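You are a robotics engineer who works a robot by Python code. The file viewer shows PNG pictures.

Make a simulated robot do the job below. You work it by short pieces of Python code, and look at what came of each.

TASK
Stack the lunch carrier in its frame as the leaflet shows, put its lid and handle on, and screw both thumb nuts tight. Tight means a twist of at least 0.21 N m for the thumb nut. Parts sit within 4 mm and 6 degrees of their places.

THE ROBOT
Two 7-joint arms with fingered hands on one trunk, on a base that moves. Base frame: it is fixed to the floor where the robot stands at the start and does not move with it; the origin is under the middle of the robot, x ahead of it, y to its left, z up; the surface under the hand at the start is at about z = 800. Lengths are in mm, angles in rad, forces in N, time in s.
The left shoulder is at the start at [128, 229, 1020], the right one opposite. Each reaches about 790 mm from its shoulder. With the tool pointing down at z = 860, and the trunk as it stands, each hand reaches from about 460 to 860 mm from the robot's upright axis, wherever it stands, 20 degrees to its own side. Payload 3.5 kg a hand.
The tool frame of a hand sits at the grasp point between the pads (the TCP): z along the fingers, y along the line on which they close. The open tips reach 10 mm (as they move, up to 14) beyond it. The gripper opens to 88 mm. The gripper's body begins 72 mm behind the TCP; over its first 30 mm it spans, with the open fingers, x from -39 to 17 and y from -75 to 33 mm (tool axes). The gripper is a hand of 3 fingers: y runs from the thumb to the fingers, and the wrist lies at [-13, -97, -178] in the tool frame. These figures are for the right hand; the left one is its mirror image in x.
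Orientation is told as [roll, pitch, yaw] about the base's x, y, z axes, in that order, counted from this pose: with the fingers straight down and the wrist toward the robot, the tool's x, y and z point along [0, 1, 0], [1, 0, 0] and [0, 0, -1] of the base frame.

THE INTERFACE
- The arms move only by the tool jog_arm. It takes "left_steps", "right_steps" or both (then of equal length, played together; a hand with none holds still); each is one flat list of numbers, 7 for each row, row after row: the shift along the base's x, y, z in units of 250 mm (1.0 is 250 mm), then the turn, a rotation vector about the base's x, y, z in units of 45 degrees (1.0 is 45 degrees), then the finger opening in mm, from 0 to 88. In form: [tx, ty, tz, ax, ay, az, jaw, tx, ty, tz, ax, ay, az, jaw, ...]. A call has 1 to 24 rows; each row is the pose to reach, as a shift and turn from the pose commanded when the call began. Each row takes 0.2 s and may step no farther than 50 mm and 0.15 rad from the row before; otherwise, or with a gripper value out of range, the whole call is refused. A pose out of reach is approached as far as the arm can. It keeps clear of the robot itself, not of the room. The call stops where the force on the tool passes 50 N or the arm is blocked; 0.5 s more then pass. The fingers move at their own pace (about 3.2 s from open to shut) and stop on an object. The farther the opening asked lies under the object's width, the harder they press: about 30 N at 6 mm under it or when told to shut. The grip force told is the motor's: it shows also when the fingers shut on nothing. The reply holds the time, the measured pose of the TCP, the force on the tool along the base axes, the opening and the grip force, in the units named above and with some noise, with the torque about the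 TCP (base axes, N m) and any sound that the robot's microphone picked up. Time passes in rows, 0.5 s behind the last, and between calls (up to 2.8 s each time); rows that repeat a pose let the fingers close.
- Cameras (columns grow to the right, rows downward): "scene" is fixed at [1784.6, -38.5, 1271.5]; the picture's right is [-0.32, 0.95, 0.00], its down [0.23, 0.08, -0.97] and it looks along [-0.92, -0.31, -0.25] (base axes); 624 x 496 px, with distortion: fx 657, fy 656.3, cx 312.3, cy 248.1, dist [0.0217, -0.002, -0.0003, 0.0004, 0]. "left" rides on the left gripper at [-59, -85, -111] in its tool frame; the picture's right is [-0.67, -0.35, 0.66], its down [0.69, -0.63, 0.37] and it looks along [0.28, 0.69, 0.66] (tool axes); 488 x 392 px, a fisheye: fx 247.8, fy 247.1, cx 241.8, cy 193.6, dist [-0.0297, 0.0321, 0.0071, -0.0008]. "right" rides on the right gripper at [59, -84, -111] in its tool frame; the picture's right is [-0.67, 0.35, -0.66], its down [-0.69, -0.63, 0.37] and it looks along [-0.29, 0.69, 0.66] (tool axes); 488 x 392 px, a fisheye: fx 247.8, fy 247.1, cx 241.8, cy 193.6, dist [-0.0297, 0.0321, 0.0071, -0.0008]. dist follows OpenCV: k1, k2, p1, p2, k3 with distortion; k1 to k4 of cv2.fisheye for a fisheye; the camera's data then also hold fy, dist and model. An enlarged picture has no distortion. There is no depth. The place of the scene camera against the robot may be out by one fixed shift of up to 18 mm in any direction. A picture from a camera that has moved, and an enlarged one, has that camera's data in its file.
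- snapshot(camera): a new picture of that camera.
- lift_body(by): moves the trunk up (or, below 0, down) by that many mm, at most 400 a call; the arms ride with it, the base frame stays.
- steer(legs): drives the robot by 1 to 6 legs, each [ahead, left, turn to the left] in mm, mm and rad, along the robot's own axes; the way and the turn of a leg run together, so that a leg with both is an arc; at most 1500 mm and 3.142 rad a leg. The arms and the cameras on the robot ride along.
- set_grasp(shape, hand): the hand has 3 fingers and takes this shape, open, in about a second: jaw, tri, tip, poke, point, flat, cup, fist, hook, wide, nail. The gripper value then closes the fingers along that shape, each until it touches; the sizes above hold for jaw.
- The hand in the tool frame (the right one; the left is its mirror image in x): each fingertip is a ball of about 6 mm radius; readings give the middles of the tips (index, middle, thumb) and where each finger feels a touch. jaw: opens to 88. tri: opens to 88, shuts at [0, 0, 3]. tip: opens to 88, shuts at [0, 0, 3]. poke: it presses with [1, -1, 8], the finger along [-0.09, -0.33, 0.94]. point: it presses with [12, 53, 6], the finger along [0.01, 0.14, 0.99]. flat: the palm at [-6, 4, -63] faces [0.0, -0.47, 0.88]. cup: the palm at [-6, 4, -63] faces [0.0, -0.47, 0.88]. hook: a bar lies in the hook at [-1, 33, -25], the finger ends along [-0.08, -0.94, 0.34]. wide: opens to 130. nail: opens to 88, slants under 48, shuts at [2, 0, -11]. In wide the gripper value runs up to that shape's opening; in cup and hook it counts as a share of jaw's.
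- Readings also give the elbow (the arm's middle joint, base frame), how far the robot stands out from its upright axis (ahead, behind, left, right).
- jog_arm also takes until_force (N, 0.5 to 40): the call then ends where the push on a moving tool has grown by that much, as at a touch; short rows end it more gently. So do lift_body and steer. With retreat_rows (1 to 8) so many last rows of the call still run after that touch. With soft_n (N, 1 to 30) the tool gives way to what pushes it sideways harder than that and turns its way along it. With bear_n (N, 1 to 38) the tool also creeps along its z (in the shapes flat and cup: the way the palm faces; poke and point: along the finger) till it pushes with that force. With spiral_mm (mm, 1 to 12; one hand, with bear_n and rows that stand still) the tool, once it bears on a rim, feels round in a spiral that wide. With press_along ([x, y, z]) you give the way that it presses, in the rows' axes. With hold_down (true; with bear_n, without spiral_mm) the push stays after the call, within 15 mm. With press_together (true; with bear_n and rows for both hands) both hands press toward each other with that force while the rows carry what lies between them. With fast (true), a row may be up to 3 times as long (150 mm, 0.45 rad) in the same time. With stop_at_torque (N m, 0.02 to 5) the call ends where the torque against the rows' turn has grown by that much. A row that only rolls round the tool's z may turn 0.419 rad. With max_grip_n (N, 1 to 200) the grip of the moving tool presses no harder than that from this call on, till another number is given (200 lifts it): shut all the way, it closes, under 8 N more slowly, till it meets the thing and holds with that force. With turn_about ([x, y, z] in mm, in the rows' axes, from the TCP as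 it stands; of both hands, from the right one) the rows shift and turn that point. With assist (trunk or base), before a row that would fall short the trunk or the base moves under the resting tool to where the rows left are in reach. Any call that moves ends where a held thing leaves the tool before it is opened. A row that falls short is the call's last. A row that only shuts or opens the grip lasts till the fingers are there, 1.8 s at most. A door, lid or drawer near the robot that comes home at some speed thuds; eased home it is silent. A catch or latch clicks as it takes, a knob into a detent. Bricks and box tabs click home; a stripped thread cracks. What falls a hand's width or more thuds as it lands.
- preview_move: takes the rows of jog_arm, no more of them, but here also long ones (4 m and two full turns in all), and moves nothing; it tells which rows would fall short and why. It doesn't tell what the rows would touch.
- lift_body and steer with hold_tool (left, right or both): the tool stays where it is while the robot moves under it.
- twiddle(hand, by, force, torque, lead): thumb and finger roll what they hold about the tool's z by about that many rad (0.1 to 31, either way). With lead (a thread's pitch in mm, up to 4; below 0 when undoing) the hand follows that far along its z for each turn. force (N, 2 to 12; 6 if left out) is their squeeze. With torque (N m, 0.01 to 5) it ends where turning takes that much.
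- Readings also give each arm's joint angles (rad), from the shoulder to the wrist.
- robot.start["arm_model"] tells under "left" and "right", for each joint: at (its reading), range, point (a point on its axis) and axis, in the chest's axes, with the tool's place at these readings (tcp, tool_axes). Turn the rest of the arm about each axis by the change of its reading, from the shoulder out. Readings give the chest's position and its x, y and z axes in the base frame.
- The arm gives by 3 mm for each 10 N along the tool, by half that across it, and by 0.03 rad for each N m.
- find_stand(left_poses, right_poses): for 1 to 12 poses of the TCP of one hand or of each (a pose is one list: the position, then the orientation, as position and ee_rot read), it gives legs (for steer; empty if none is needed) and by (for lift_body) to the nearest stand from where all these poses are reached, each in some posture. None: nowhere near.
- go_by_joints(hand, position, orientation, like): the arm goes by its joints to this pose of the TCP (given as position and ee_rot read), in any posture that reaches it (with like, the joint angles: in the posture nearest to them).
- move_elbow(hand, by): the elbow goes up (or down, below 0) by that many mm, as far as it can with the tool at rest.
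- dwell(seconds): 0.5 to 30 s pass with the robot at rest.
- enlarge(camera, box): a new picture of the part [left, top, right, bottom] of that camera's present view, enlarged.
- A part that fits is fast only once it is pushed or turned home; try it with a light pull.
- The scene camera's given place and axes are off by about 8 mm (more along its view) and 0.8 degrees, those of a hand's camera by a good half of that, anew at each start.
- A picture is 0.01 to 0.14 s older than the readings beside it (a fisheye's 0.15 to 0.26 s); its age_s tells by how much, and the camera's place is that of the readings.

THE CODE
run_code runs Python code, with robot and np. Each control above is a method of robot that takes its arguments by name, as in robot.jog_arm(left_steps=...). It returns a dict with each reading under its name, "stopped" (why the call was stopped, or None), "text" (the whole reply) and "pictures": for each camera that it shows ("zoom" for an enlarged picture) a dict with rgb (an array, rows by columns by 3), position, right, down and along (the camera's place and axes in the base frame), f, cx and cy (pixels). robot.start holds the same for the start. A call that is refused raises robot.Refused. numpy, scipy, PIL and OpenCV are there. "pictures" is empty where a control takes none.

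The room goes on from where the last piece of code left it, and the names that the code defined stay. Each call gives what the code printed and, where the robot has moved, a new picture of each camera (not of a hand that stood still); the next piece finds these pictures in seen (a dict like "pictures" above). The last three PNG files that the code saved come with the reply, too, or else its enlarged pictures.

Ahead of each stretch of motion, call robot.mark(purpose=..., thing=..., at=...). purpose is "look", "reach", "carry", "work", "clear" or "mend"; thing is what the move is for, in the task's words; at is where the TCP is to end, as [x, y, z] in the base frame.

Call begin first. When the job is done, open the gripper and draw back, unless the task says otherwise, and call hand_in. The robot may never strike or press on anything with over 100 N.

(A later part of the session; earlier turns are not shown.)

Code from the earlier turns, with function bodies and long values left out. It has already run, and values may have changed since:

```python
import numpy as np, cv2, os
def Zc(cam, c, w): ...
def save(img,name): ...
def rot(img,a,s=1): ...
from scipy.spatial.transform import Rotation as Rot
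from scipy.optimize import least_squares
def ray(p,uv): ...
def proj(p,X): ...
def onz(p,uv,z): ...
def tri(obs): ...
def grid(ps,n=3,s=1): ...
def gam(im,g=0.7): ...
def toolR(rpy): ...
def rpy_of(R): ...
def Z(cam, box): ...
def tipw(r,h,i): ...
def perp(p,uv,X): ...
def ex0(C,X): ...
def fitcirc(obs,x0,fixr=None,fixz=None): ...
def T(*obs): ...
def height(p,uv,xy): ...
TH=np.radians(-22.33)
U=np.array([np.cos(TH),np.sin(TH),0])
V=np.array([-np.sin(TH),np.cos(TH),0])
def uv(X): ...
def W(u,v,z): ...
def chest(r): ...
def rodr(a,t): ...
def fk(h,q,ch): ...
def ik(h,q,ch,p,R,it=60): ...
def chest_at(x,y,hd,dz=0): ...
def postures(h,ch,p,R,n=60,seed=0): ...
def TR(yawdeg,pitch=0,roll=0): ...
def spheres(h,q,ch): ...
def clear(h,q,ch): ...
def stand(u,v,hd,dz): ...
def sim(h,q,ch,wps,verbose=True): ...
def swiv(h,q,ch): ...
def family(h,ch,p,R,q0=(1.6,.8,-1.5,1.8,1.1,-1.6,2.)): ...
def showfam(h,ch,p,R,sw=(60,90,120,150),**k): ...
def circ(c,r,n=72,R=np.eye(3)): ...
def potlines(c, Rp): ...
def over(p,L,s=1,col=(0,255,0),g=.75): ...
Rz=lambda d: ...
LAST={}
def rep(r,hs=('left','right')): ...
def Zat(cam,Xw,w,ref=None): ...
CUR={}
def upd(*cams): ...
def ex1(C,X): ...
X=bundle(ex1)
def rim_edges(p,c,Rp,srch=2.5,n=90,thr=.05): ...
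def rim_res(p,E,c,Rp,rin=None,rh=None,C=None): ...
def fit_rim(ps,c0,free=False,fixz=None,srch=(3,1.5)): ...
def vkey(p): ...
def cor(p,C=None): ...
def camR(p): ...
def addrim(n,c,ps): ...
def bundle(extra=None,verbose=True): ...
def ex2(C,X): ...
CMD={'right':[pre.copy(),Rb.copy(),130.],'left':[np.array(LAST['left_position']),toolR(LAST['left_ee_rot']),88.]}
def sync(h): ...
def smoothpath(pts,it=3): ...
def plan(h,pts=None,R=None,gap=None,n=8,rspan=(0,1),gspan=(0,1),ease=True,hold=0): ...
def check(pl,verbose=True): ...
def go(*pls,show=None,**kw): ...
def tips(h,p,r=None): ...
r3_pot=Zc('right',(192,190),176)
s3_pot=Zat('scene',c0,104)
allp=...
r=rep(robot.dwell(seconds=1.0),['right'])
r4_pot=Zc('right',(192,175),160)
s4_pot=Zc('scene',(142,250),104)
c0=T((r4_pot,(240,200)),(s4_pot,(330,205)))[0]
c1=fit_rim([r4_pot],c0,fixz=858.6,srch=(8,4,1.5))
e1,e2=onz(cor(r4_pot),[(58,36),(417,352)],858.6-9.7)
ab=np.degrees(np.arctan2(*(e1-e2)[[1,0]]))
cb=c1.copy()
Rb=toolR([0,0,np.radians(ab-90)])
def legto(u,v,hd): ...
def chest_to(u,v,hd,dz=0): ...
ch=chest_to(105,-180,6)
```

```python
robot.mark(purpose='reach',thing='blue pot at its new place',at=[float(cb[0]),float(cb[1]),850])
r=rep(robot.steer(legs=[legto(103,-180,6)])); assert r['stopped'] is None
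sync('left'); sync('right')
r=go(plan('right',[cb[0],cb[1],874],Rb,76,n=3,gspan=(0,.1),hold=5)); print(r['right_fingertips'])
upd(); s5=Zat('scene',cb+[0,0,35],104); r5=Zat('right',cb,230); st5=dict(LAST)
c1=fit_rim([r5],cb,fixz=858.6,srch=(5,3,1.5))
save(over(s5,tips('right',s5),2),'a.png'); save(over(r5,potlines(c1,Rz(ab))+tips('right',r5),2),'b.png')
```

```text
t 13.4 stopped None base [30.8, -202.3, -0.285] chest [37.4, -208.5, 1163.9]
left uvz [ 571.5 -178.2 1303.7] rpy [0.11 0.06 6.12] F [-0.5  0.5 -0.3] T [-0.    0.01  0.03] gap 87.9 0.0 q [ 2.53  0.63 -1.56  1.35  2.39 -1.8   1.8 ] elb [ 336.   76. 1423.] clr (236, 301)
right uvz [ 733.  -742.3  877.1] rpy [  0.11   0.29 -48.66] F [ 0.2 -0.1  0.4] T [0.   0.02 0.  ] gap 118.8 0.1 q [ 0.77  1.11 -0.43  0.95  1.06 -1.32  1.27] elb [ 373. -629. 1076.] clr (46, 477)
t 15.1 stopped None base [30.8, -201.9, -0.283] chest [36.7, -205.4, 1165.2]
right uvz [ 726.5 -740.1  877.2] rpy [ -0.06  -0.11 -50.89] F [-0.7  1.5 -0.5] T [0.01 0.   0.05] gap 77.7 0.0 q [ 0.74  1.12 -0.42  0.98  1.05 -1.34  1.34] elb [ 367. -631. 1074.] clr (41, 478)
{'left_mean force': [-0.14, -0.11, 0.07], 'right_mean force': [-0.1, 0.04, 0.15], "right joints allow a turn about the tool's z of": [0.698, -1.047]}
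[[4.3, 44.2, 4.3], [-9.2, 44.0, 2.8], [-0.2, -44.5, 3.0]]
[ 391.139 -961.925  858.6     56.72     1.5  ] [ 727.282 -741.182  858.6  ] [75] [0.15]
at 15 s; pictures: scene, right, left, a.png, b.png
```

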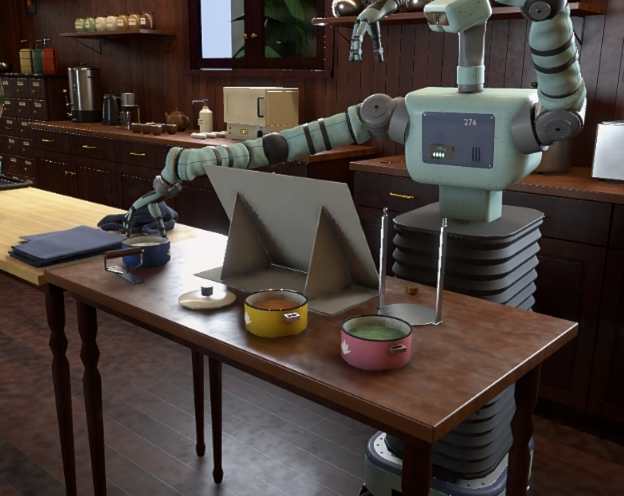

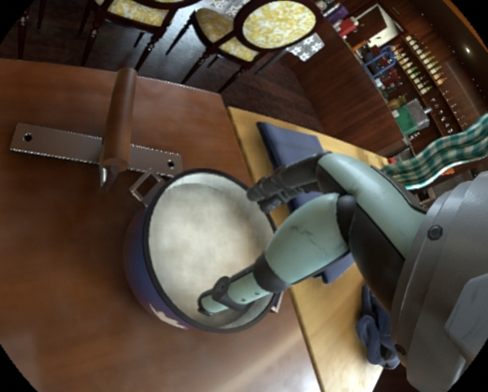

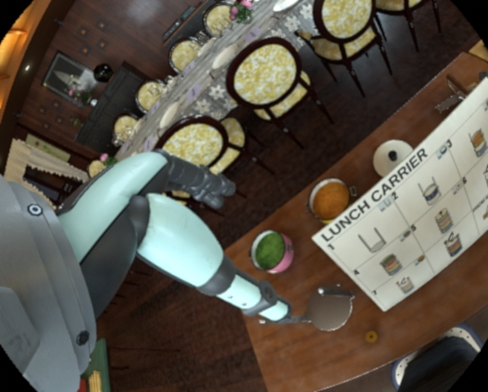

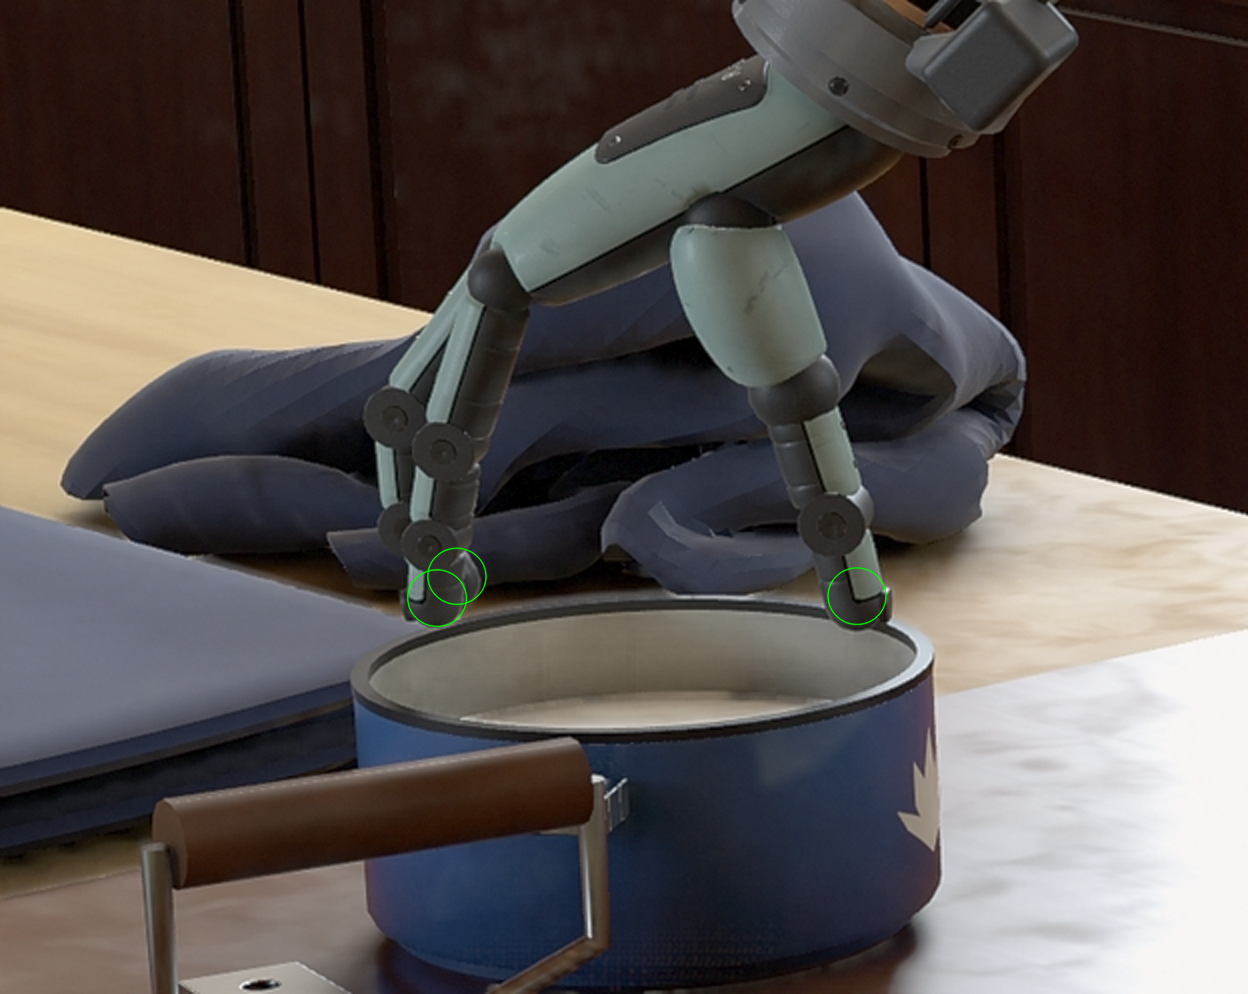

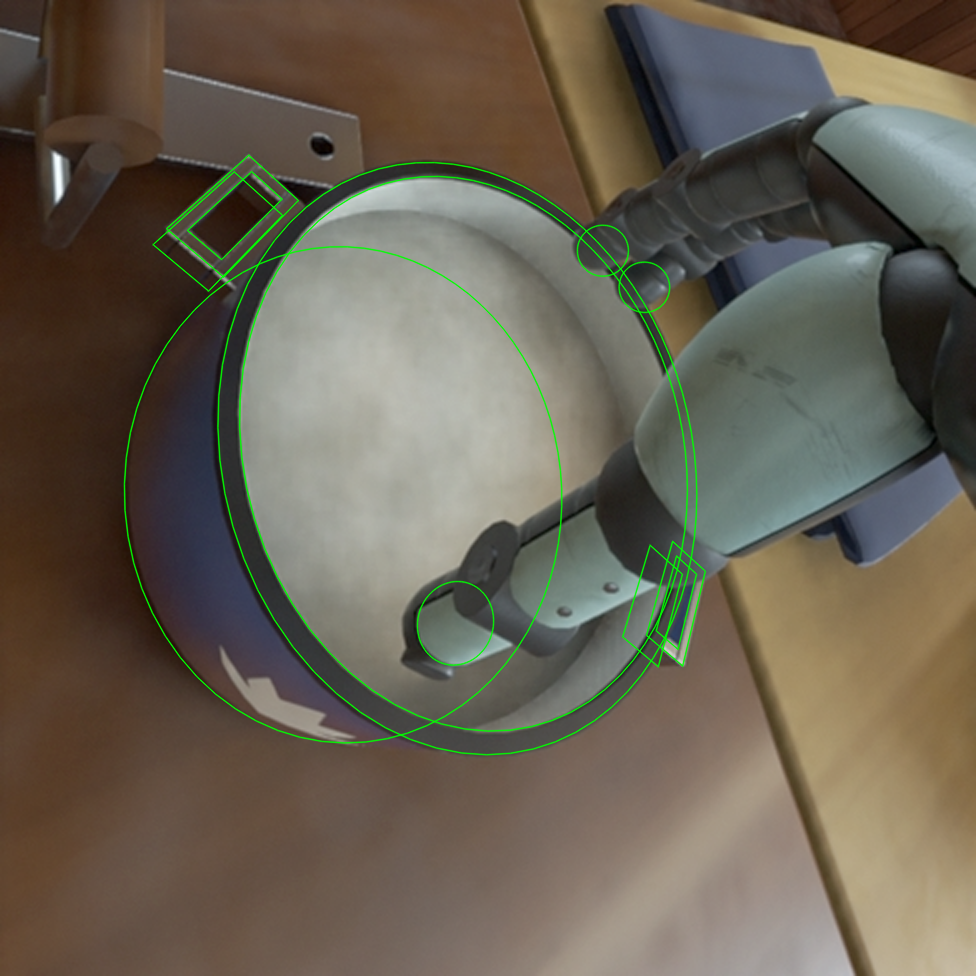

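```python
CMD['right'][0]=np.array(LAST['right_position']); CMD['right'][1]=toolR(LAST['right_ee_rot'])
tg=c1+Rb@[1.2,0,0]; tg[2]=851
r=go(plan('right',tg,Rb,76,n=4),until_force=5); assert r['stopped'] is None
r=go(plan('right',None,None,99,n=1,hold=2)); print(r['text'])
upd(); s6=Zat('scene',cb+[0,0,25],104); r6=Zat('right',cb,250); st6=dict(LAST)
c1=fit_rim([r6],cb,fixz=858.6,srch=(5,3,1.5))
save(over(s6,tips('right',s6),2),'a.png'); save(over(r6,potlines(c1,Rz(ab))+tips('right',r6),2),'b.png')
```

```text
t 16.7 stopped None base [30.8, -201.9, -0.283] chest [37.0, -204.4, 1164.3]
right uvz [ 729.  -739.6  850.6] rpy [  0.    -0.17 -51.41] F [-0.4  1.1  1.6] T [-0.06 -0.02  0.  ] gap 77.1 0.1 q [ 0.75  1.07 -0.44  0.9   1.   -1.27  1.32] elb [ 374. -625. 1064.] clr (37, 474)
{'right_touch': [None, [-10.5, 57.2, -7.8], None], "right joints allow a turn about the tool's z of": [0.524, -1.047]}
t 18.8 stopped None base [30.8, -201.9, -0.283] chest [37.6, -206.2, 1165.4]
right uvz [ 728.2 -742.1  849.8] rpy [ -0.06  -0.69 -51.47] F [ 1.6 -2.4  2.2] T [-0.35 -0.24  0.03] gap 104.5 0.0 q [ 0.75  1.07 -0.45  0.91  0.99 -1.26  1.33] elb [ 375. -624. 1062.] clr (39, 474)
{'left_mean force': [-0.07, -0.08, -0.08], 'right_mean force': [0.09, 0.26, 1.25], 'right_touch': [[8.9, 58.4, -2.5], [-9.0, 59.4, -6.6], [1.3, -53.0, -0.5]], "right joints allow a turn about the tool's z of": [0.524, -1.047]}
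time_s: 18.8
left_position: [461.5, -379.6, 1303.4]
left_ee_rot: [0.002, 0.001, -0.282]
left_ft_force: [-0.2, 0.3, -0.4]
left_mean force: [-0.07, -0.08, -0.08]
left_ft_torque: [-0.02, 0.01, 0.03]
left_finger_gap: 87.9
left_grasp_force: 0.1
left_shape: jaw
left_fingertips: [[-5.3, 49.0, 2.5], [9.0, 49.8, 3.0], [0.1, -49.7, 1.0]]
left_joint angles: [2.534, 0.628, -1.559, 1.342, 2.388, -1.799, 1.798]
left_elbow: [338.9, -57.1, 1426.0]
right_position: [391.6, -963.1, 849.8]
right_ee_rot: [-0.001, -0.012, -1.288]
right_ft_force: [0.6, -2.8, 2.2]
right_mean force: [0.09, 0.26, 1.25]
right_ft_torque: [-0.42, -0.09, 0.03]
right_finger_gap: 104.5
right_grasp_force: 0.0
right_shape: wide
right_fingertips: [[4.5, 53.3, -1.1], [-9.3, 51.9, 0.9], [-1.4, -46.1, 0.5]]
right_touch: [[8.9, 58.4, -2.5], [-9.0, 59.4, -6.6], [1.3, -53.0, -0.5]]
right_joint angles: [0.749, 1.072, -0.447, 0.909, 0.988, -1.265, 1.332]
right_elbow: [110.1, -719.8, 1061.7]
right joints allow a turn about the tool's z of: [0.524, -1.047]
trunk travel left (down, up): [-241.0, 213.0]
robot x, y, heading: [30.8, -201.9, -0.283]
stands out: [605.0, 256.0, 298.0, 694.0]
chest position: [37.6, -206.2, 1165.4]
chest axes: [[0.9527, -0.2774, -0.1238], [0.2798, 0.9601, 0.0018], [0.1183, -0.0363, 0.9923]]
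[ 390.47  -968.085  858.6     56.72     1.5  ] [ 729.004 -747.134  858.6  ] [71] [0.18]
at 19 s; pictures: scene, right, a.png, b.png
```

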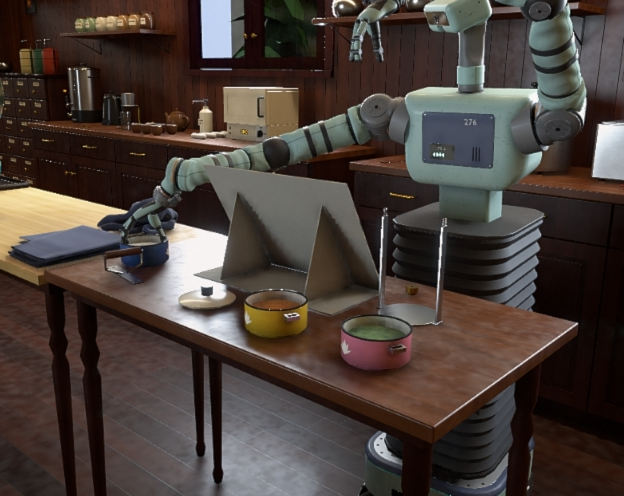

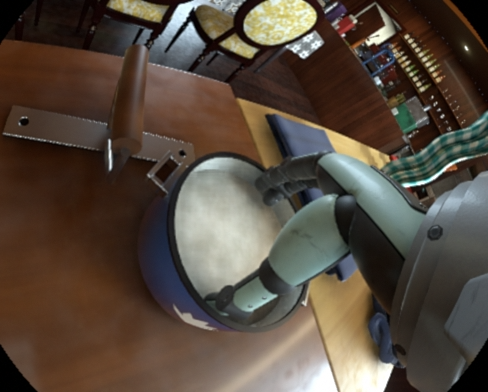

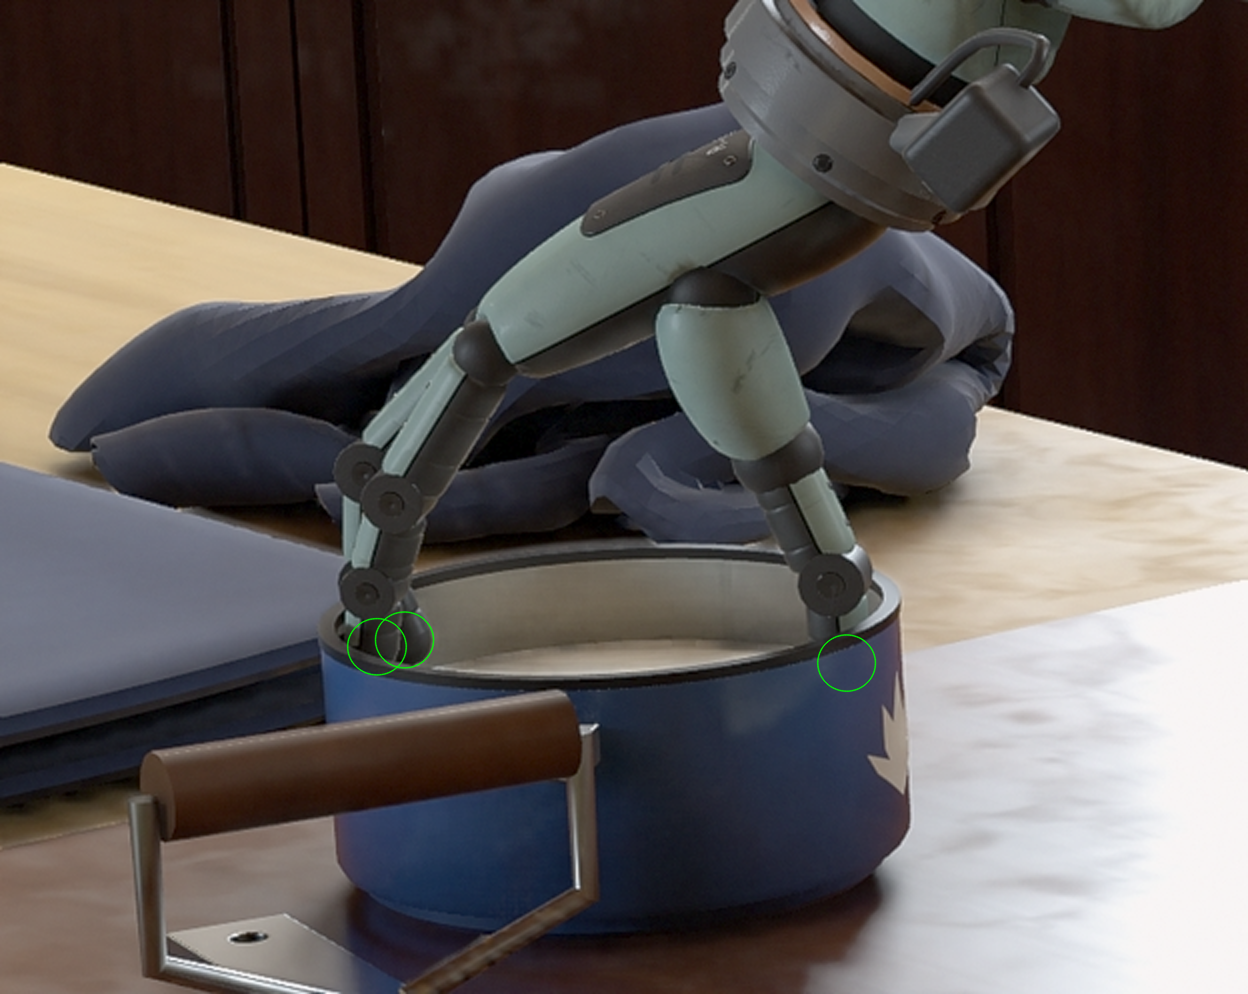

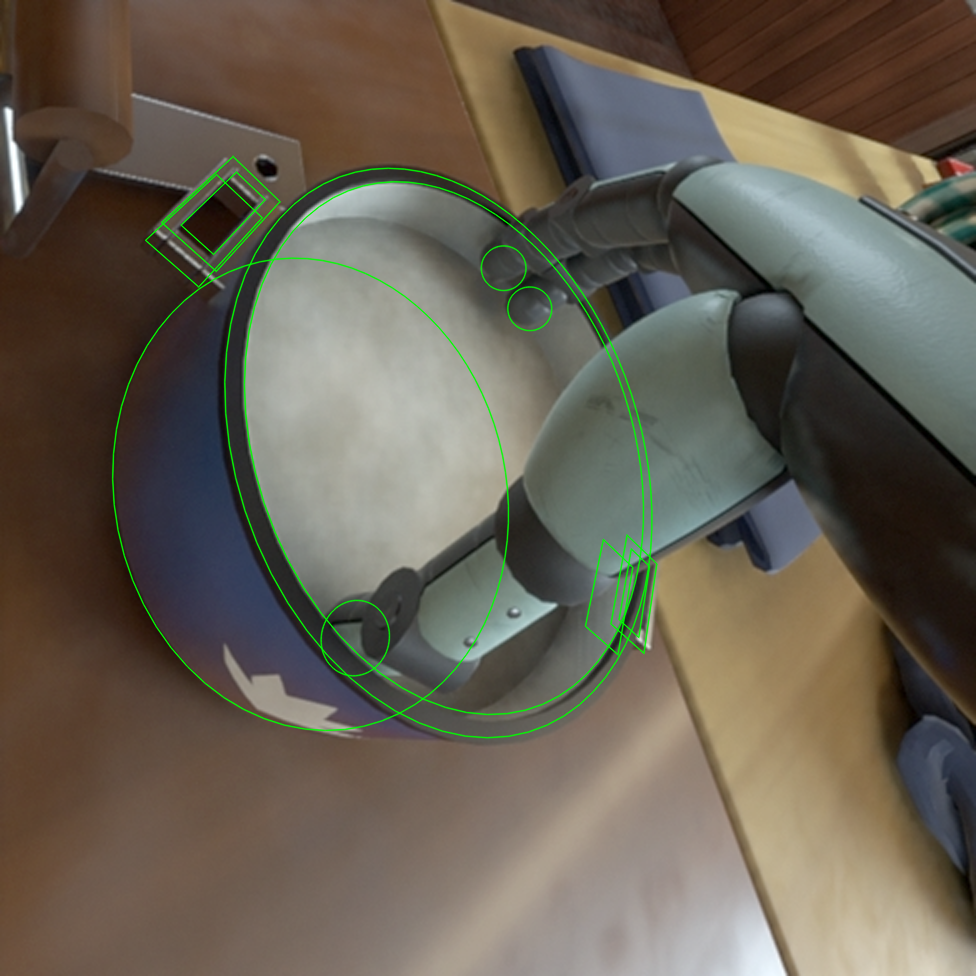

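```python
FC=(X['A']+X['B'])/2
robot.mark(purpose='carry',thing='blue pot into the frame',at=[float(FC[0]),float(FC[1]),855])
r=go(plan('right',CMD['right'][0]+[0,0,25],None,None,n=4,hold=2)); print(r['right_fingertips'])
def tiltR(a): return Rot.from_rotvec(a[0]*U+a[1]*V,degrees=True).as_matrix()
def fit_pose(ps,c0,t0=(0,0),srch=(5,3,1.5),w=None):
    x=np.r_[c0,t0]; w=w or [1]*len(ps)
    for sr in srch:
        Es=[rim_edges(p,x[:3],tiltR(x[3:]),sr) for p in ps]
        f=lambda x: np.concatenate([k*rim_res(p,E,x[:3],tiltR(x[3:])) for p,E,k in zip(ps,Es,w)])
        x=least_squares(f,x,loss='cauchy',f_scale=.3).x
    print('rim',uv(x[:3]),'tilt about u,v',x[3:],[len(E) for E in Es],[round(float(np.median(np.abs(rim_res(p,E,x[:3],tiltR(x[3:]))))),2) for p,E in zip(ps,Es)])
    return x[:3],x[3:]
upd(); c0=c1+[0,0,25]; s7=Zat('scene',c0,104); r7=Zat('right',c0,220); st7=dict(LAST)
c2,t2=fit_pose([r7],c0); fit_pose([r7,s7],c2,t2)
L=potlines(c2,tiltR(t2)@Rz(ab))
save(over(s7,L,2),'a.png'); save(over(r7,L,2),'b.png')
```

```text
t 20.5 stopped None base [30.8, -201.9, -0.283] chest [37.8, -206.5, 1165.3]
right uvz [ 729.5 -742.7  876.2] rpy [ -0.06  -0.06 -51.35] F [-0.3  0.2 -0.3] T [ 0.02  0.01 -0.01] gap 112.2 0.0 q [ 0.76  1.1  -0.42  0.95  1.04 -1.34  1.34] elb [ 372. -628. 1074.] clr (42, 476)
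{'left_mean force': [0.37, -0.02, 0.33], 'right_mean force': [0.0, -0.25, -0.17], "right joints allow a turn about the tool's z of": [0.698, -1.047]}
[[5.0, 56.3, -2.1], [-9.2, 57.2, -1.8], [-0.1, -59.8, -4.2]]
rim [ 733.172 -743.206  880.872] tilt about u,v [-0.03   1.417] [16] [0.19]
rim [ 738.004 -739.23   883.664] tilt about u,v [ 0.742 -2.009] [16, 42] [0.62, 0.46]
at 21 s; pictures: scene, right, a.png, b.png
```

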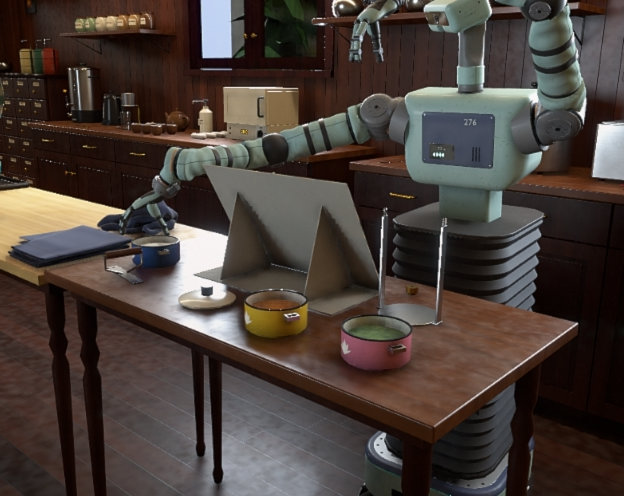

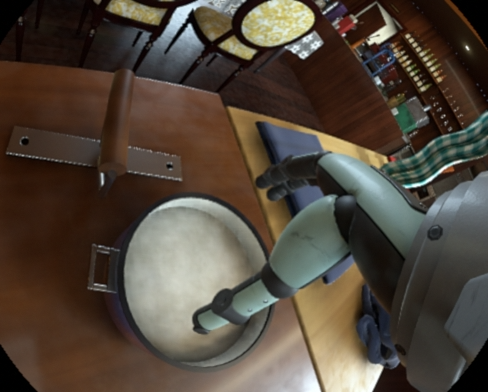

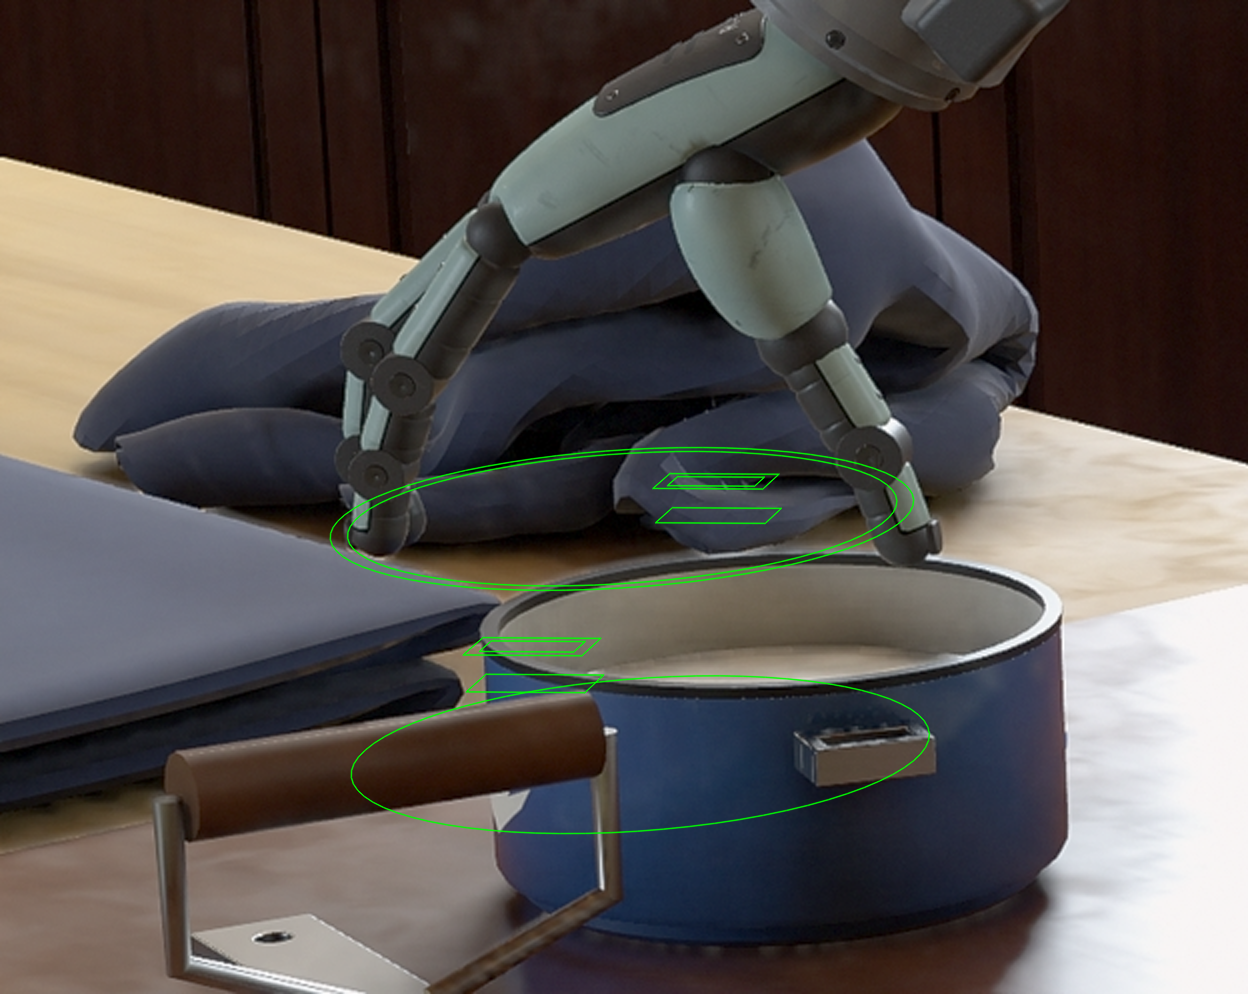

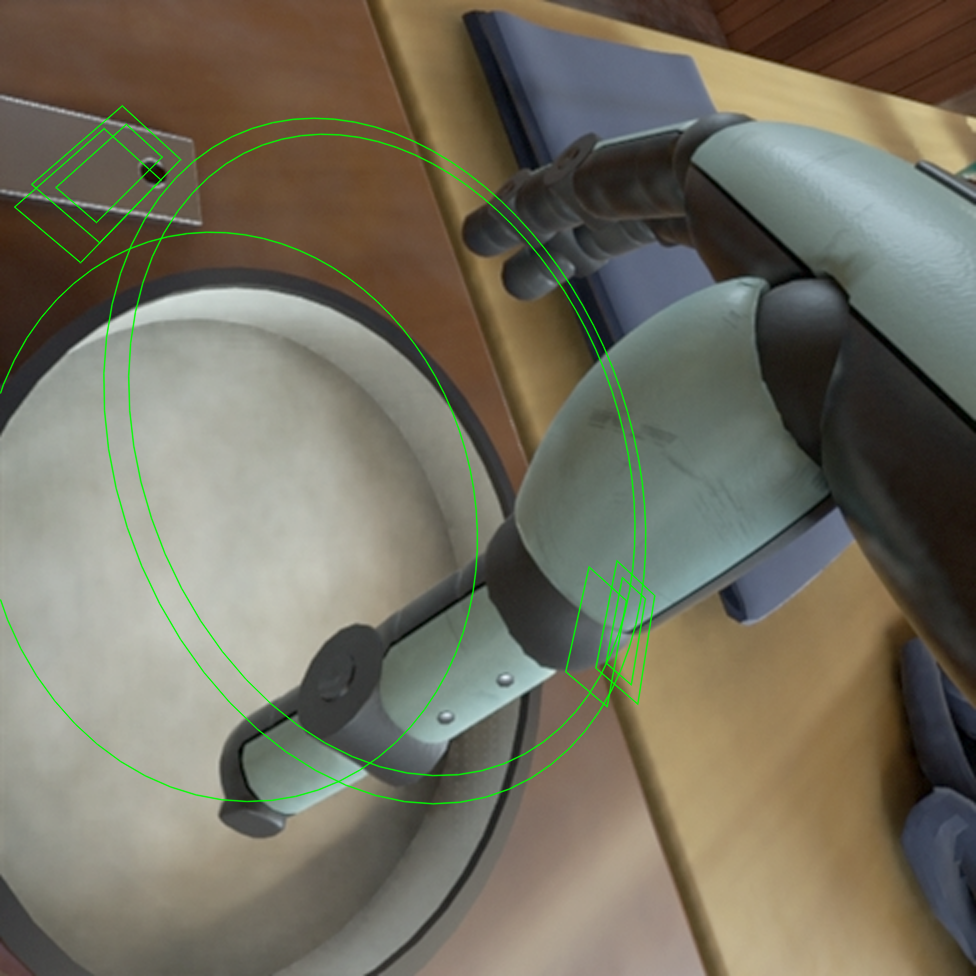

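```python
r8=Zc('right',(185,280),200); s8=s7
c0=onz(cor(CUR['right']),(196,281),858.6)
cb=fit_rim([r8],c0,fixz=858.6,srch=(8,4,1.5))
e1=onz(cor(CUR['right']),(102,268),848.9)-cb; ab=np.degrees(np.arctan2(e1[1],e1[0])); print(np.linalg.norm(e1[:2]),ab,ab-np.degrees(TH))
save(grid([over(r8,potlines(cb,Rz(ab)),1.3),over(s8,potlines(cb,Rz(ab))+allp)],2),'a.png')
```

```text
[ 383.622 -937.629  858.6     56.72     1.5  ] [ 711.098 -721.563  858.6  ] [83] [0.12]
67.49667844827594 46.853937596659456 69.18393759665946
at 21 s; pictures: a.png
```

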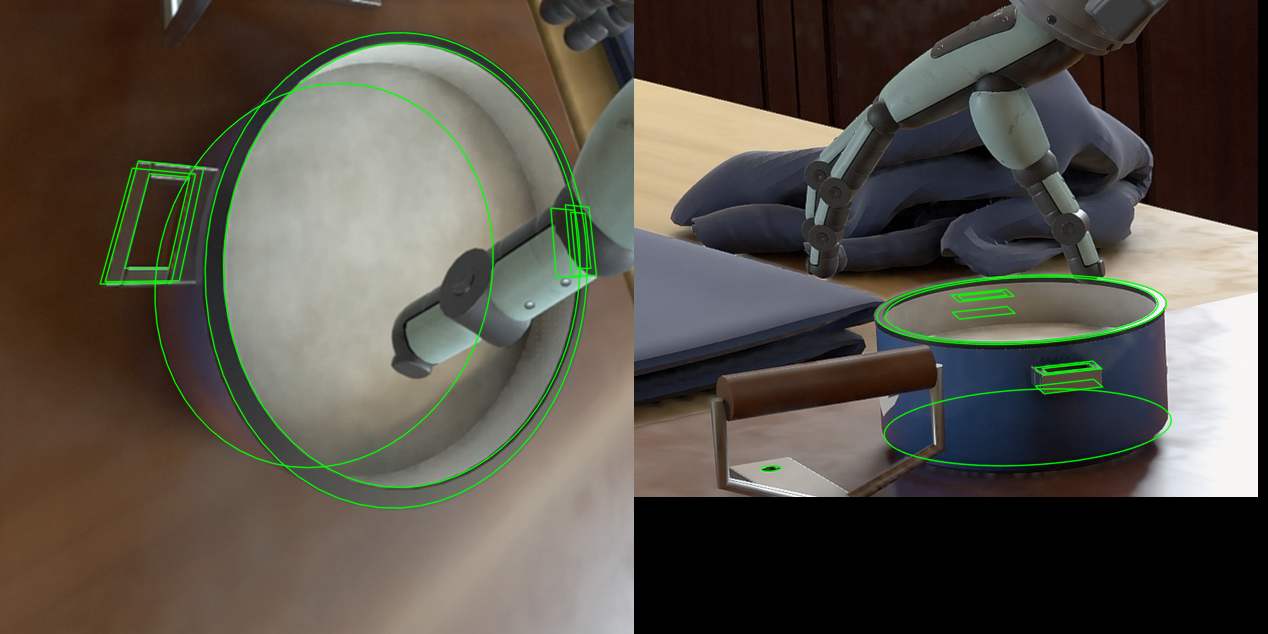

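```python
def pinch_pose(c,yaw,pitch,h,depth=10.5):
    R=TR(yaw,pitch); d=Rz(yaw)@U; sx=1 if h=='right' else -1
    return c-58.2*d-[0,0,depth]-R@[-1.5*sx,-.5,3],R
gp,gR=pinch_pose(cb,0,-10,'right')
robot.mark(purpose='mend',thing='blue pot: grip it anew by its rim',at=gp.tolist())
r=rep(robot.set_grasp(shape='jaw',hand='right'),['right']); CMD['right'][2]=88
pl=plan('right',[CMD['right'][0]*.5+gp*.5+[0,0,28],gp+[0,0,32]],gR,14,n=11,gspan=(0,.02)); check(pl)
r=go(pl); print(r['right_fingertips'])
upd(); s9=Zat('scene',gp+[0,0,50],70); r9=Zat('right',cb,220); r9f=Zat('right',gp+[0,0,35],110); st9=dict(LAST)
c1=fit_rim([r9],cb,fixz=858.6,srch=(5,3,1.5))
save(over(s9,tips('right',s9),2),'a.png'); save(grid([over(r9,potlines(c1,Rz(ab)),1.4),over(r9f,tips('right',r9f),1.4)],2),'b.png')
```

```text
t 21.7 stopped None base [30.8, -201.9, -0.283] chest [37.8, -206.4, 1165.3]
right uvz [ 729.3 -742.6  876.2] rpy [ -0.06  -0.06 -51.35] F [ 0.  -0.5  0. ] T [ 0.    0.02 -0.02] gap 83.0 0.1 q [ 0.76  1.1  -0.42  0.95  1.04 -1.34  1.34] elb [ 372. -628. 1074.] clr (42, 476)
right step 9.2 0.104 clear [ 38 477] err 0.000 [ 0.13  1.39 -0.17  1.37  1.62 -0.64  0.12] | every row is in reach
t 24.4 stopped None base [30.8, -201.9, -0.283] chest [37.0, -204.8, 1164.0]
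right uvz [ 653.4 -721.9  882.1] rpy [-0.06 -9.91 -0.36] F [ 0.5 -0.5 -0.3] T [ 0.    0.02 -0.02] gap 13.2 0.0 q [ 0.12  1.41 -0.17  1.39  1.61 -0.63  0.14] elb [ 246. -698. 1107.] clr (94, 490)
{"right joints allow a turn about the tool's z of": [0.0, -1.222]}
[[4.6, 12.8, 3.1], [-10.0, 13.0, 3.3], [0.8, -13.2, 2.7]]
[ 382.21  -939.409  858.6     56.72     1.5  ] [ 710.467 -723.746  858.6  ] [61] [0.47]
at 24 s; pictures: scene, right, a.png, b.png
```

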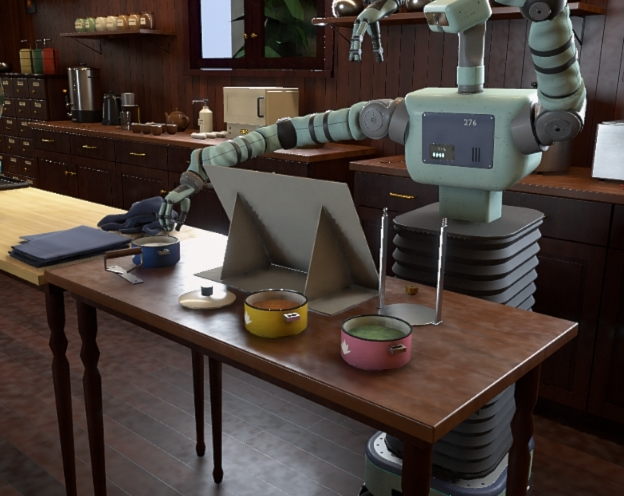

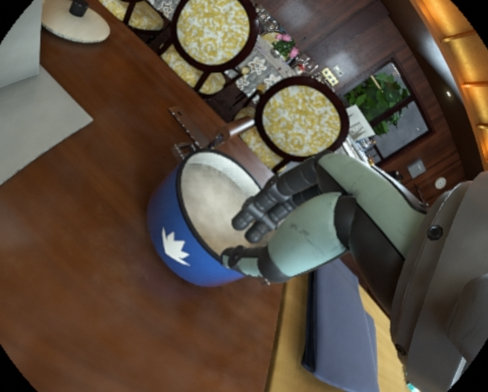

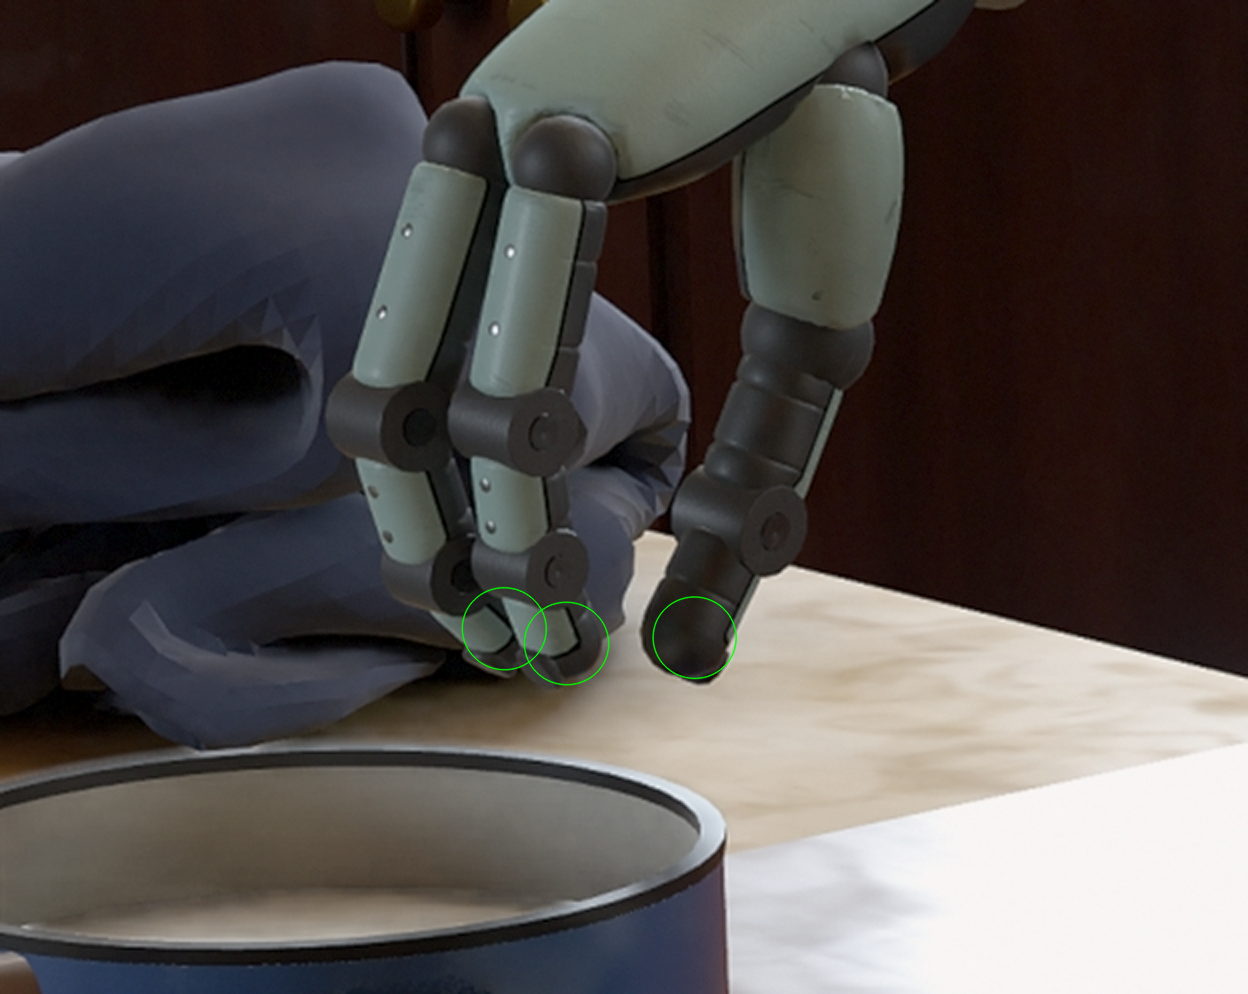

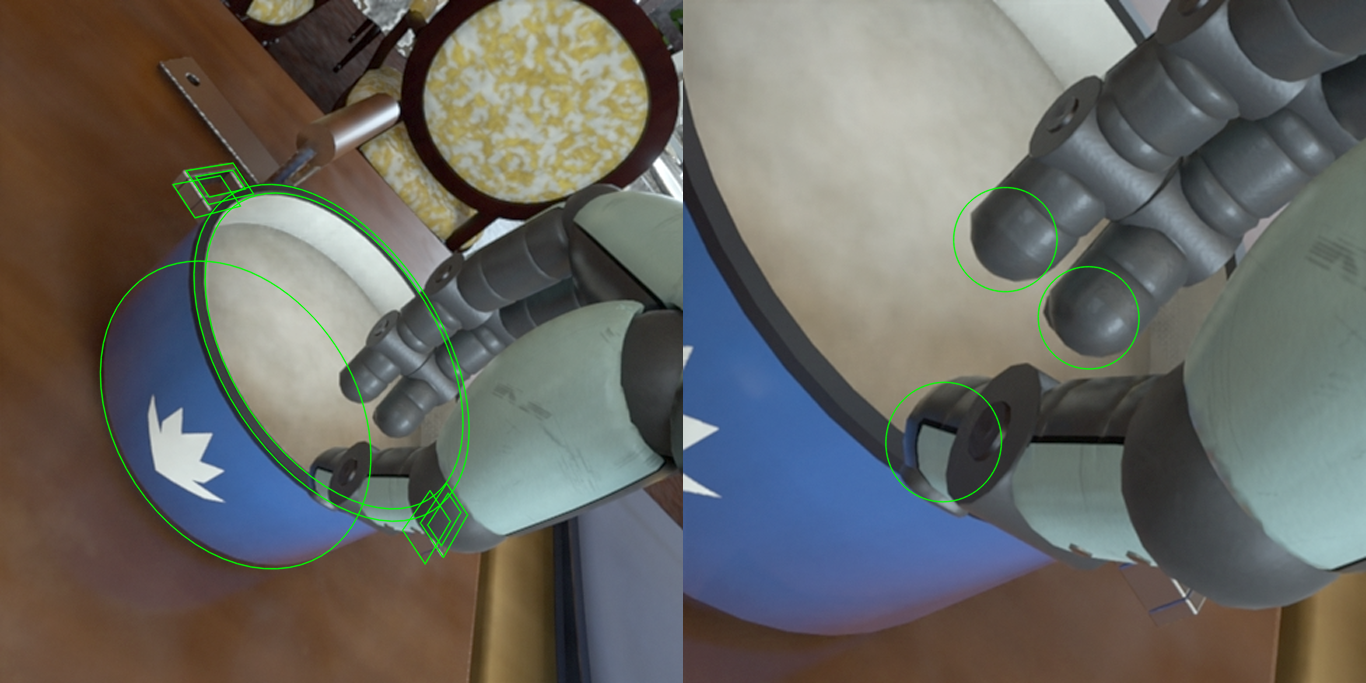

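```python
cbm=(cb*2+c1)/3
gp,gR=pinch_pose(cbm,0,-15,'right',11)
off=np.array(LAST['right_position'])-CMD['right'][0]; print(off); CMD['right'][0]+=off*.7
r=go(plan('right',gp,gR,14,n=4,rspan=(0,.5)),until_force=6); assert r['stopped'] is None
r=go(plan('right',None,None,0,n=1,hold=2)); print(r['right_fingertips'])
upd(); s10=Zat('scene',cb+[0,0,0],104); r10=Zat('right',cb,200)
c2,t2=fit_pose([r10,s10],cb)
L=potlines(c2,tiltR(t2)@Rz(ab))
save(grid([over(r10,L,1.3),over(s10,L,1.3)],2),'a.png')
```

```text
[-0.23  -1.882 -1.041]
t 26.0 stopped None base [30.8, -201.9, -0.283] chest [36.9, -204.8, 1164.0]
right uvz [ 652.1 -720.8  850.5] rpy [  0.29 -14.9   -0.3 ] F [-0.1  0.2 -0.7] T [-0.02 -0.04 -0.01] gap 13.2 0.0 q [ 0.07  1.31 -0.15  1.37  1.54 -0.48  0.04] elb [ 236. -692. 1076.] clr (86, 491)
{"right joints allow a turn about the tool's z of": [0.0, 0.0]}
t 28.2 stopped None base [30.8, -201.9, -0.283] chest [36.9, -205.0, 1164.0]
right uvz [ 652.4 -721.1  850.7] rpy [  0.29 -14.9   -0.3 ] F [-1.1  0.3  0. ] T [-0.02 -0.01 -0.01] gap 0.3 29.8 q [ 0.07  1.31 -0.15  1.37  1.54 -0.48  0.04] elb [ 236. -692. 1076.] clr (85, 491)
{'left_mean force': [0.09, -0.03, 0.07], 'right_mean force': [-0.1, 0.13, 0.25], 'right_touch': [[5.4, 1.7, 2.2], [-11.1, 1.6, 2.8], [0.1, -1.7, 3.3]], "right joints allow a turn about the tool's z of": [0.0, 0.0]}
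[[5.5, 5.1, 3.7], [-10.3, 5.2, 3.5], [-1.3, -4.6, 1.8]]
rim [ 713.868 -724.991  858.355] tilt about u,v [0.996 0.693] [55, 64] [0.23, 0.26]
at 28 s; pictures: scene, right, a.png
```

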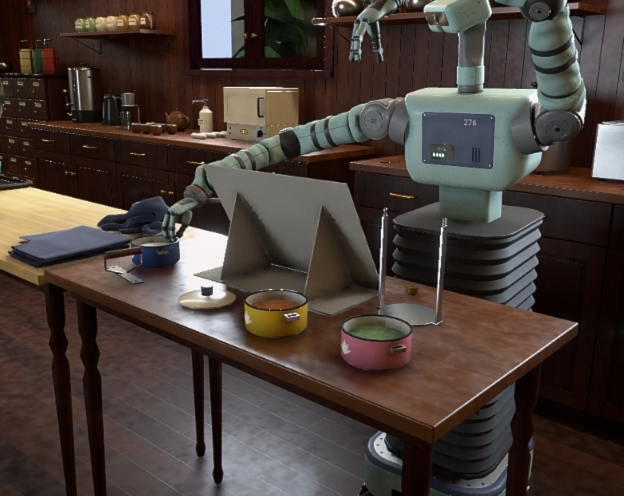

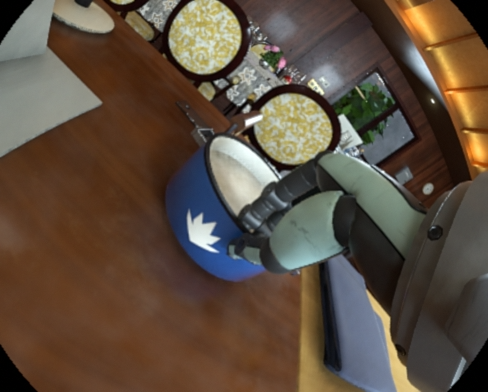

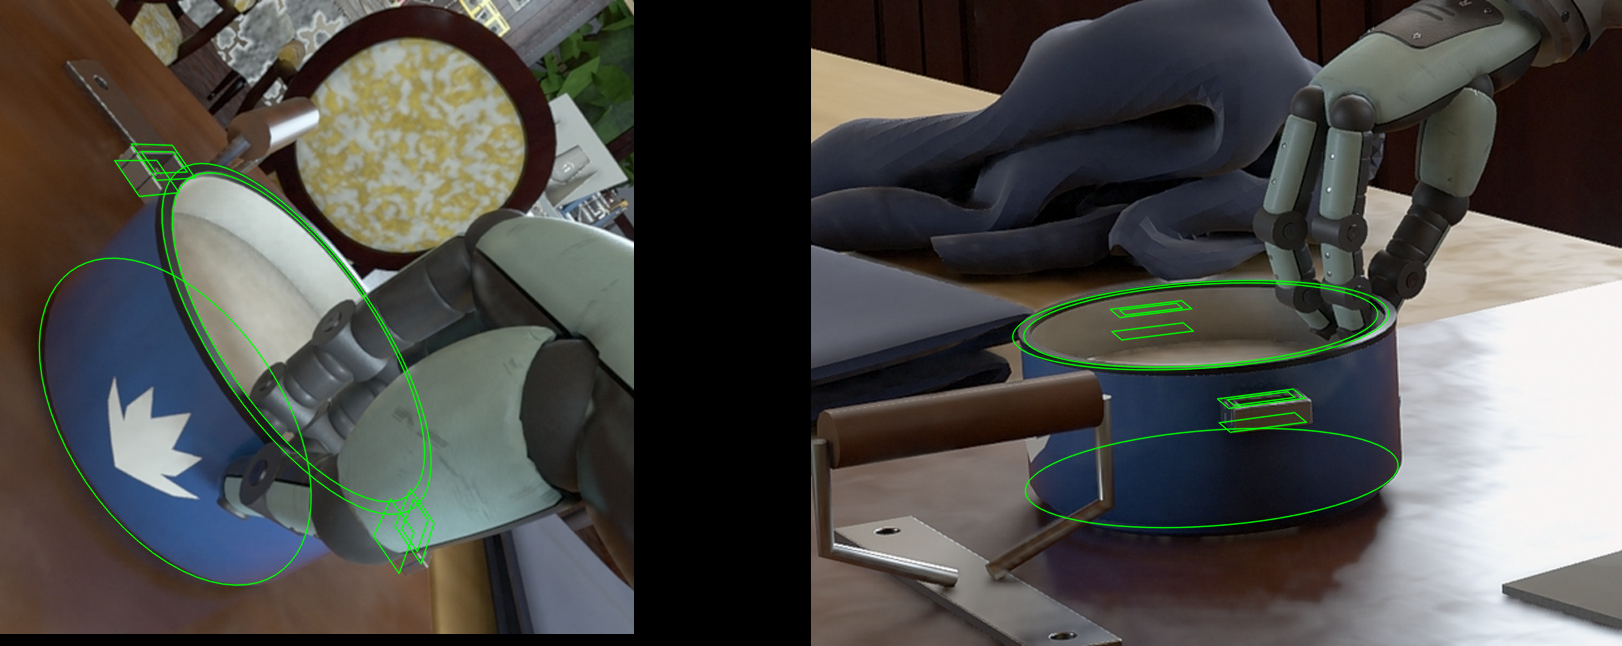

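```python
robot.mark(purpose='carry',thing='blue pot into the frame',at=(FC-58*(Rz(21)@U)+[0,0,-160]).tolist())
r=go(plan('right',CMD['right'][0]+[0,0,20],None,None,n=4,hold=2)); print(r['right_fingertips'])
upd(); s11=Zat('scene',cb+[0,0,0],104); r11=Zat('right',cb+[0,0,10],200)
L=potlines(cb+[0,0,20],Rz(ab))
save(grid([over(r11,L,1.3),over(s11,L,1.3)],2),'a.png')
```

```text
t 29.4 stopped None base [30.8, -201.9, -0.283] chest [37.1, -205.3, 1164.0]
right uvz [ 654.2 -721.6  869.9] rpy [  0.17 -14.67  -0.24] F [-0.5  0.5 -2.5] T [ 0.    0.12 -0.03] gap 0.3 29.9 q [ 0.06  1.36 -0.13  1.4   1.55 -0.5   0.09] elb [ 235. -698. 1091.] clr (91, 491)
{'left_mean force': [-0.11, 0.26, -0.14], 'right_mean force': [0.31, 0.07, -2.35], 'right_touch': [[6.0, 3.1, 2.0], [-8.5, 2.5, 2.9], [0.9, -1.9, 2.7]], "right joints allow a turn about the tool's z of": [0.0, 0.0]}
[[5.5, 5.1, 3.7], [-8.8, 5.8, 3.4], [0.0, -5.2, 1.9]]
at 29 s; pictures: scene, right, a.png
```

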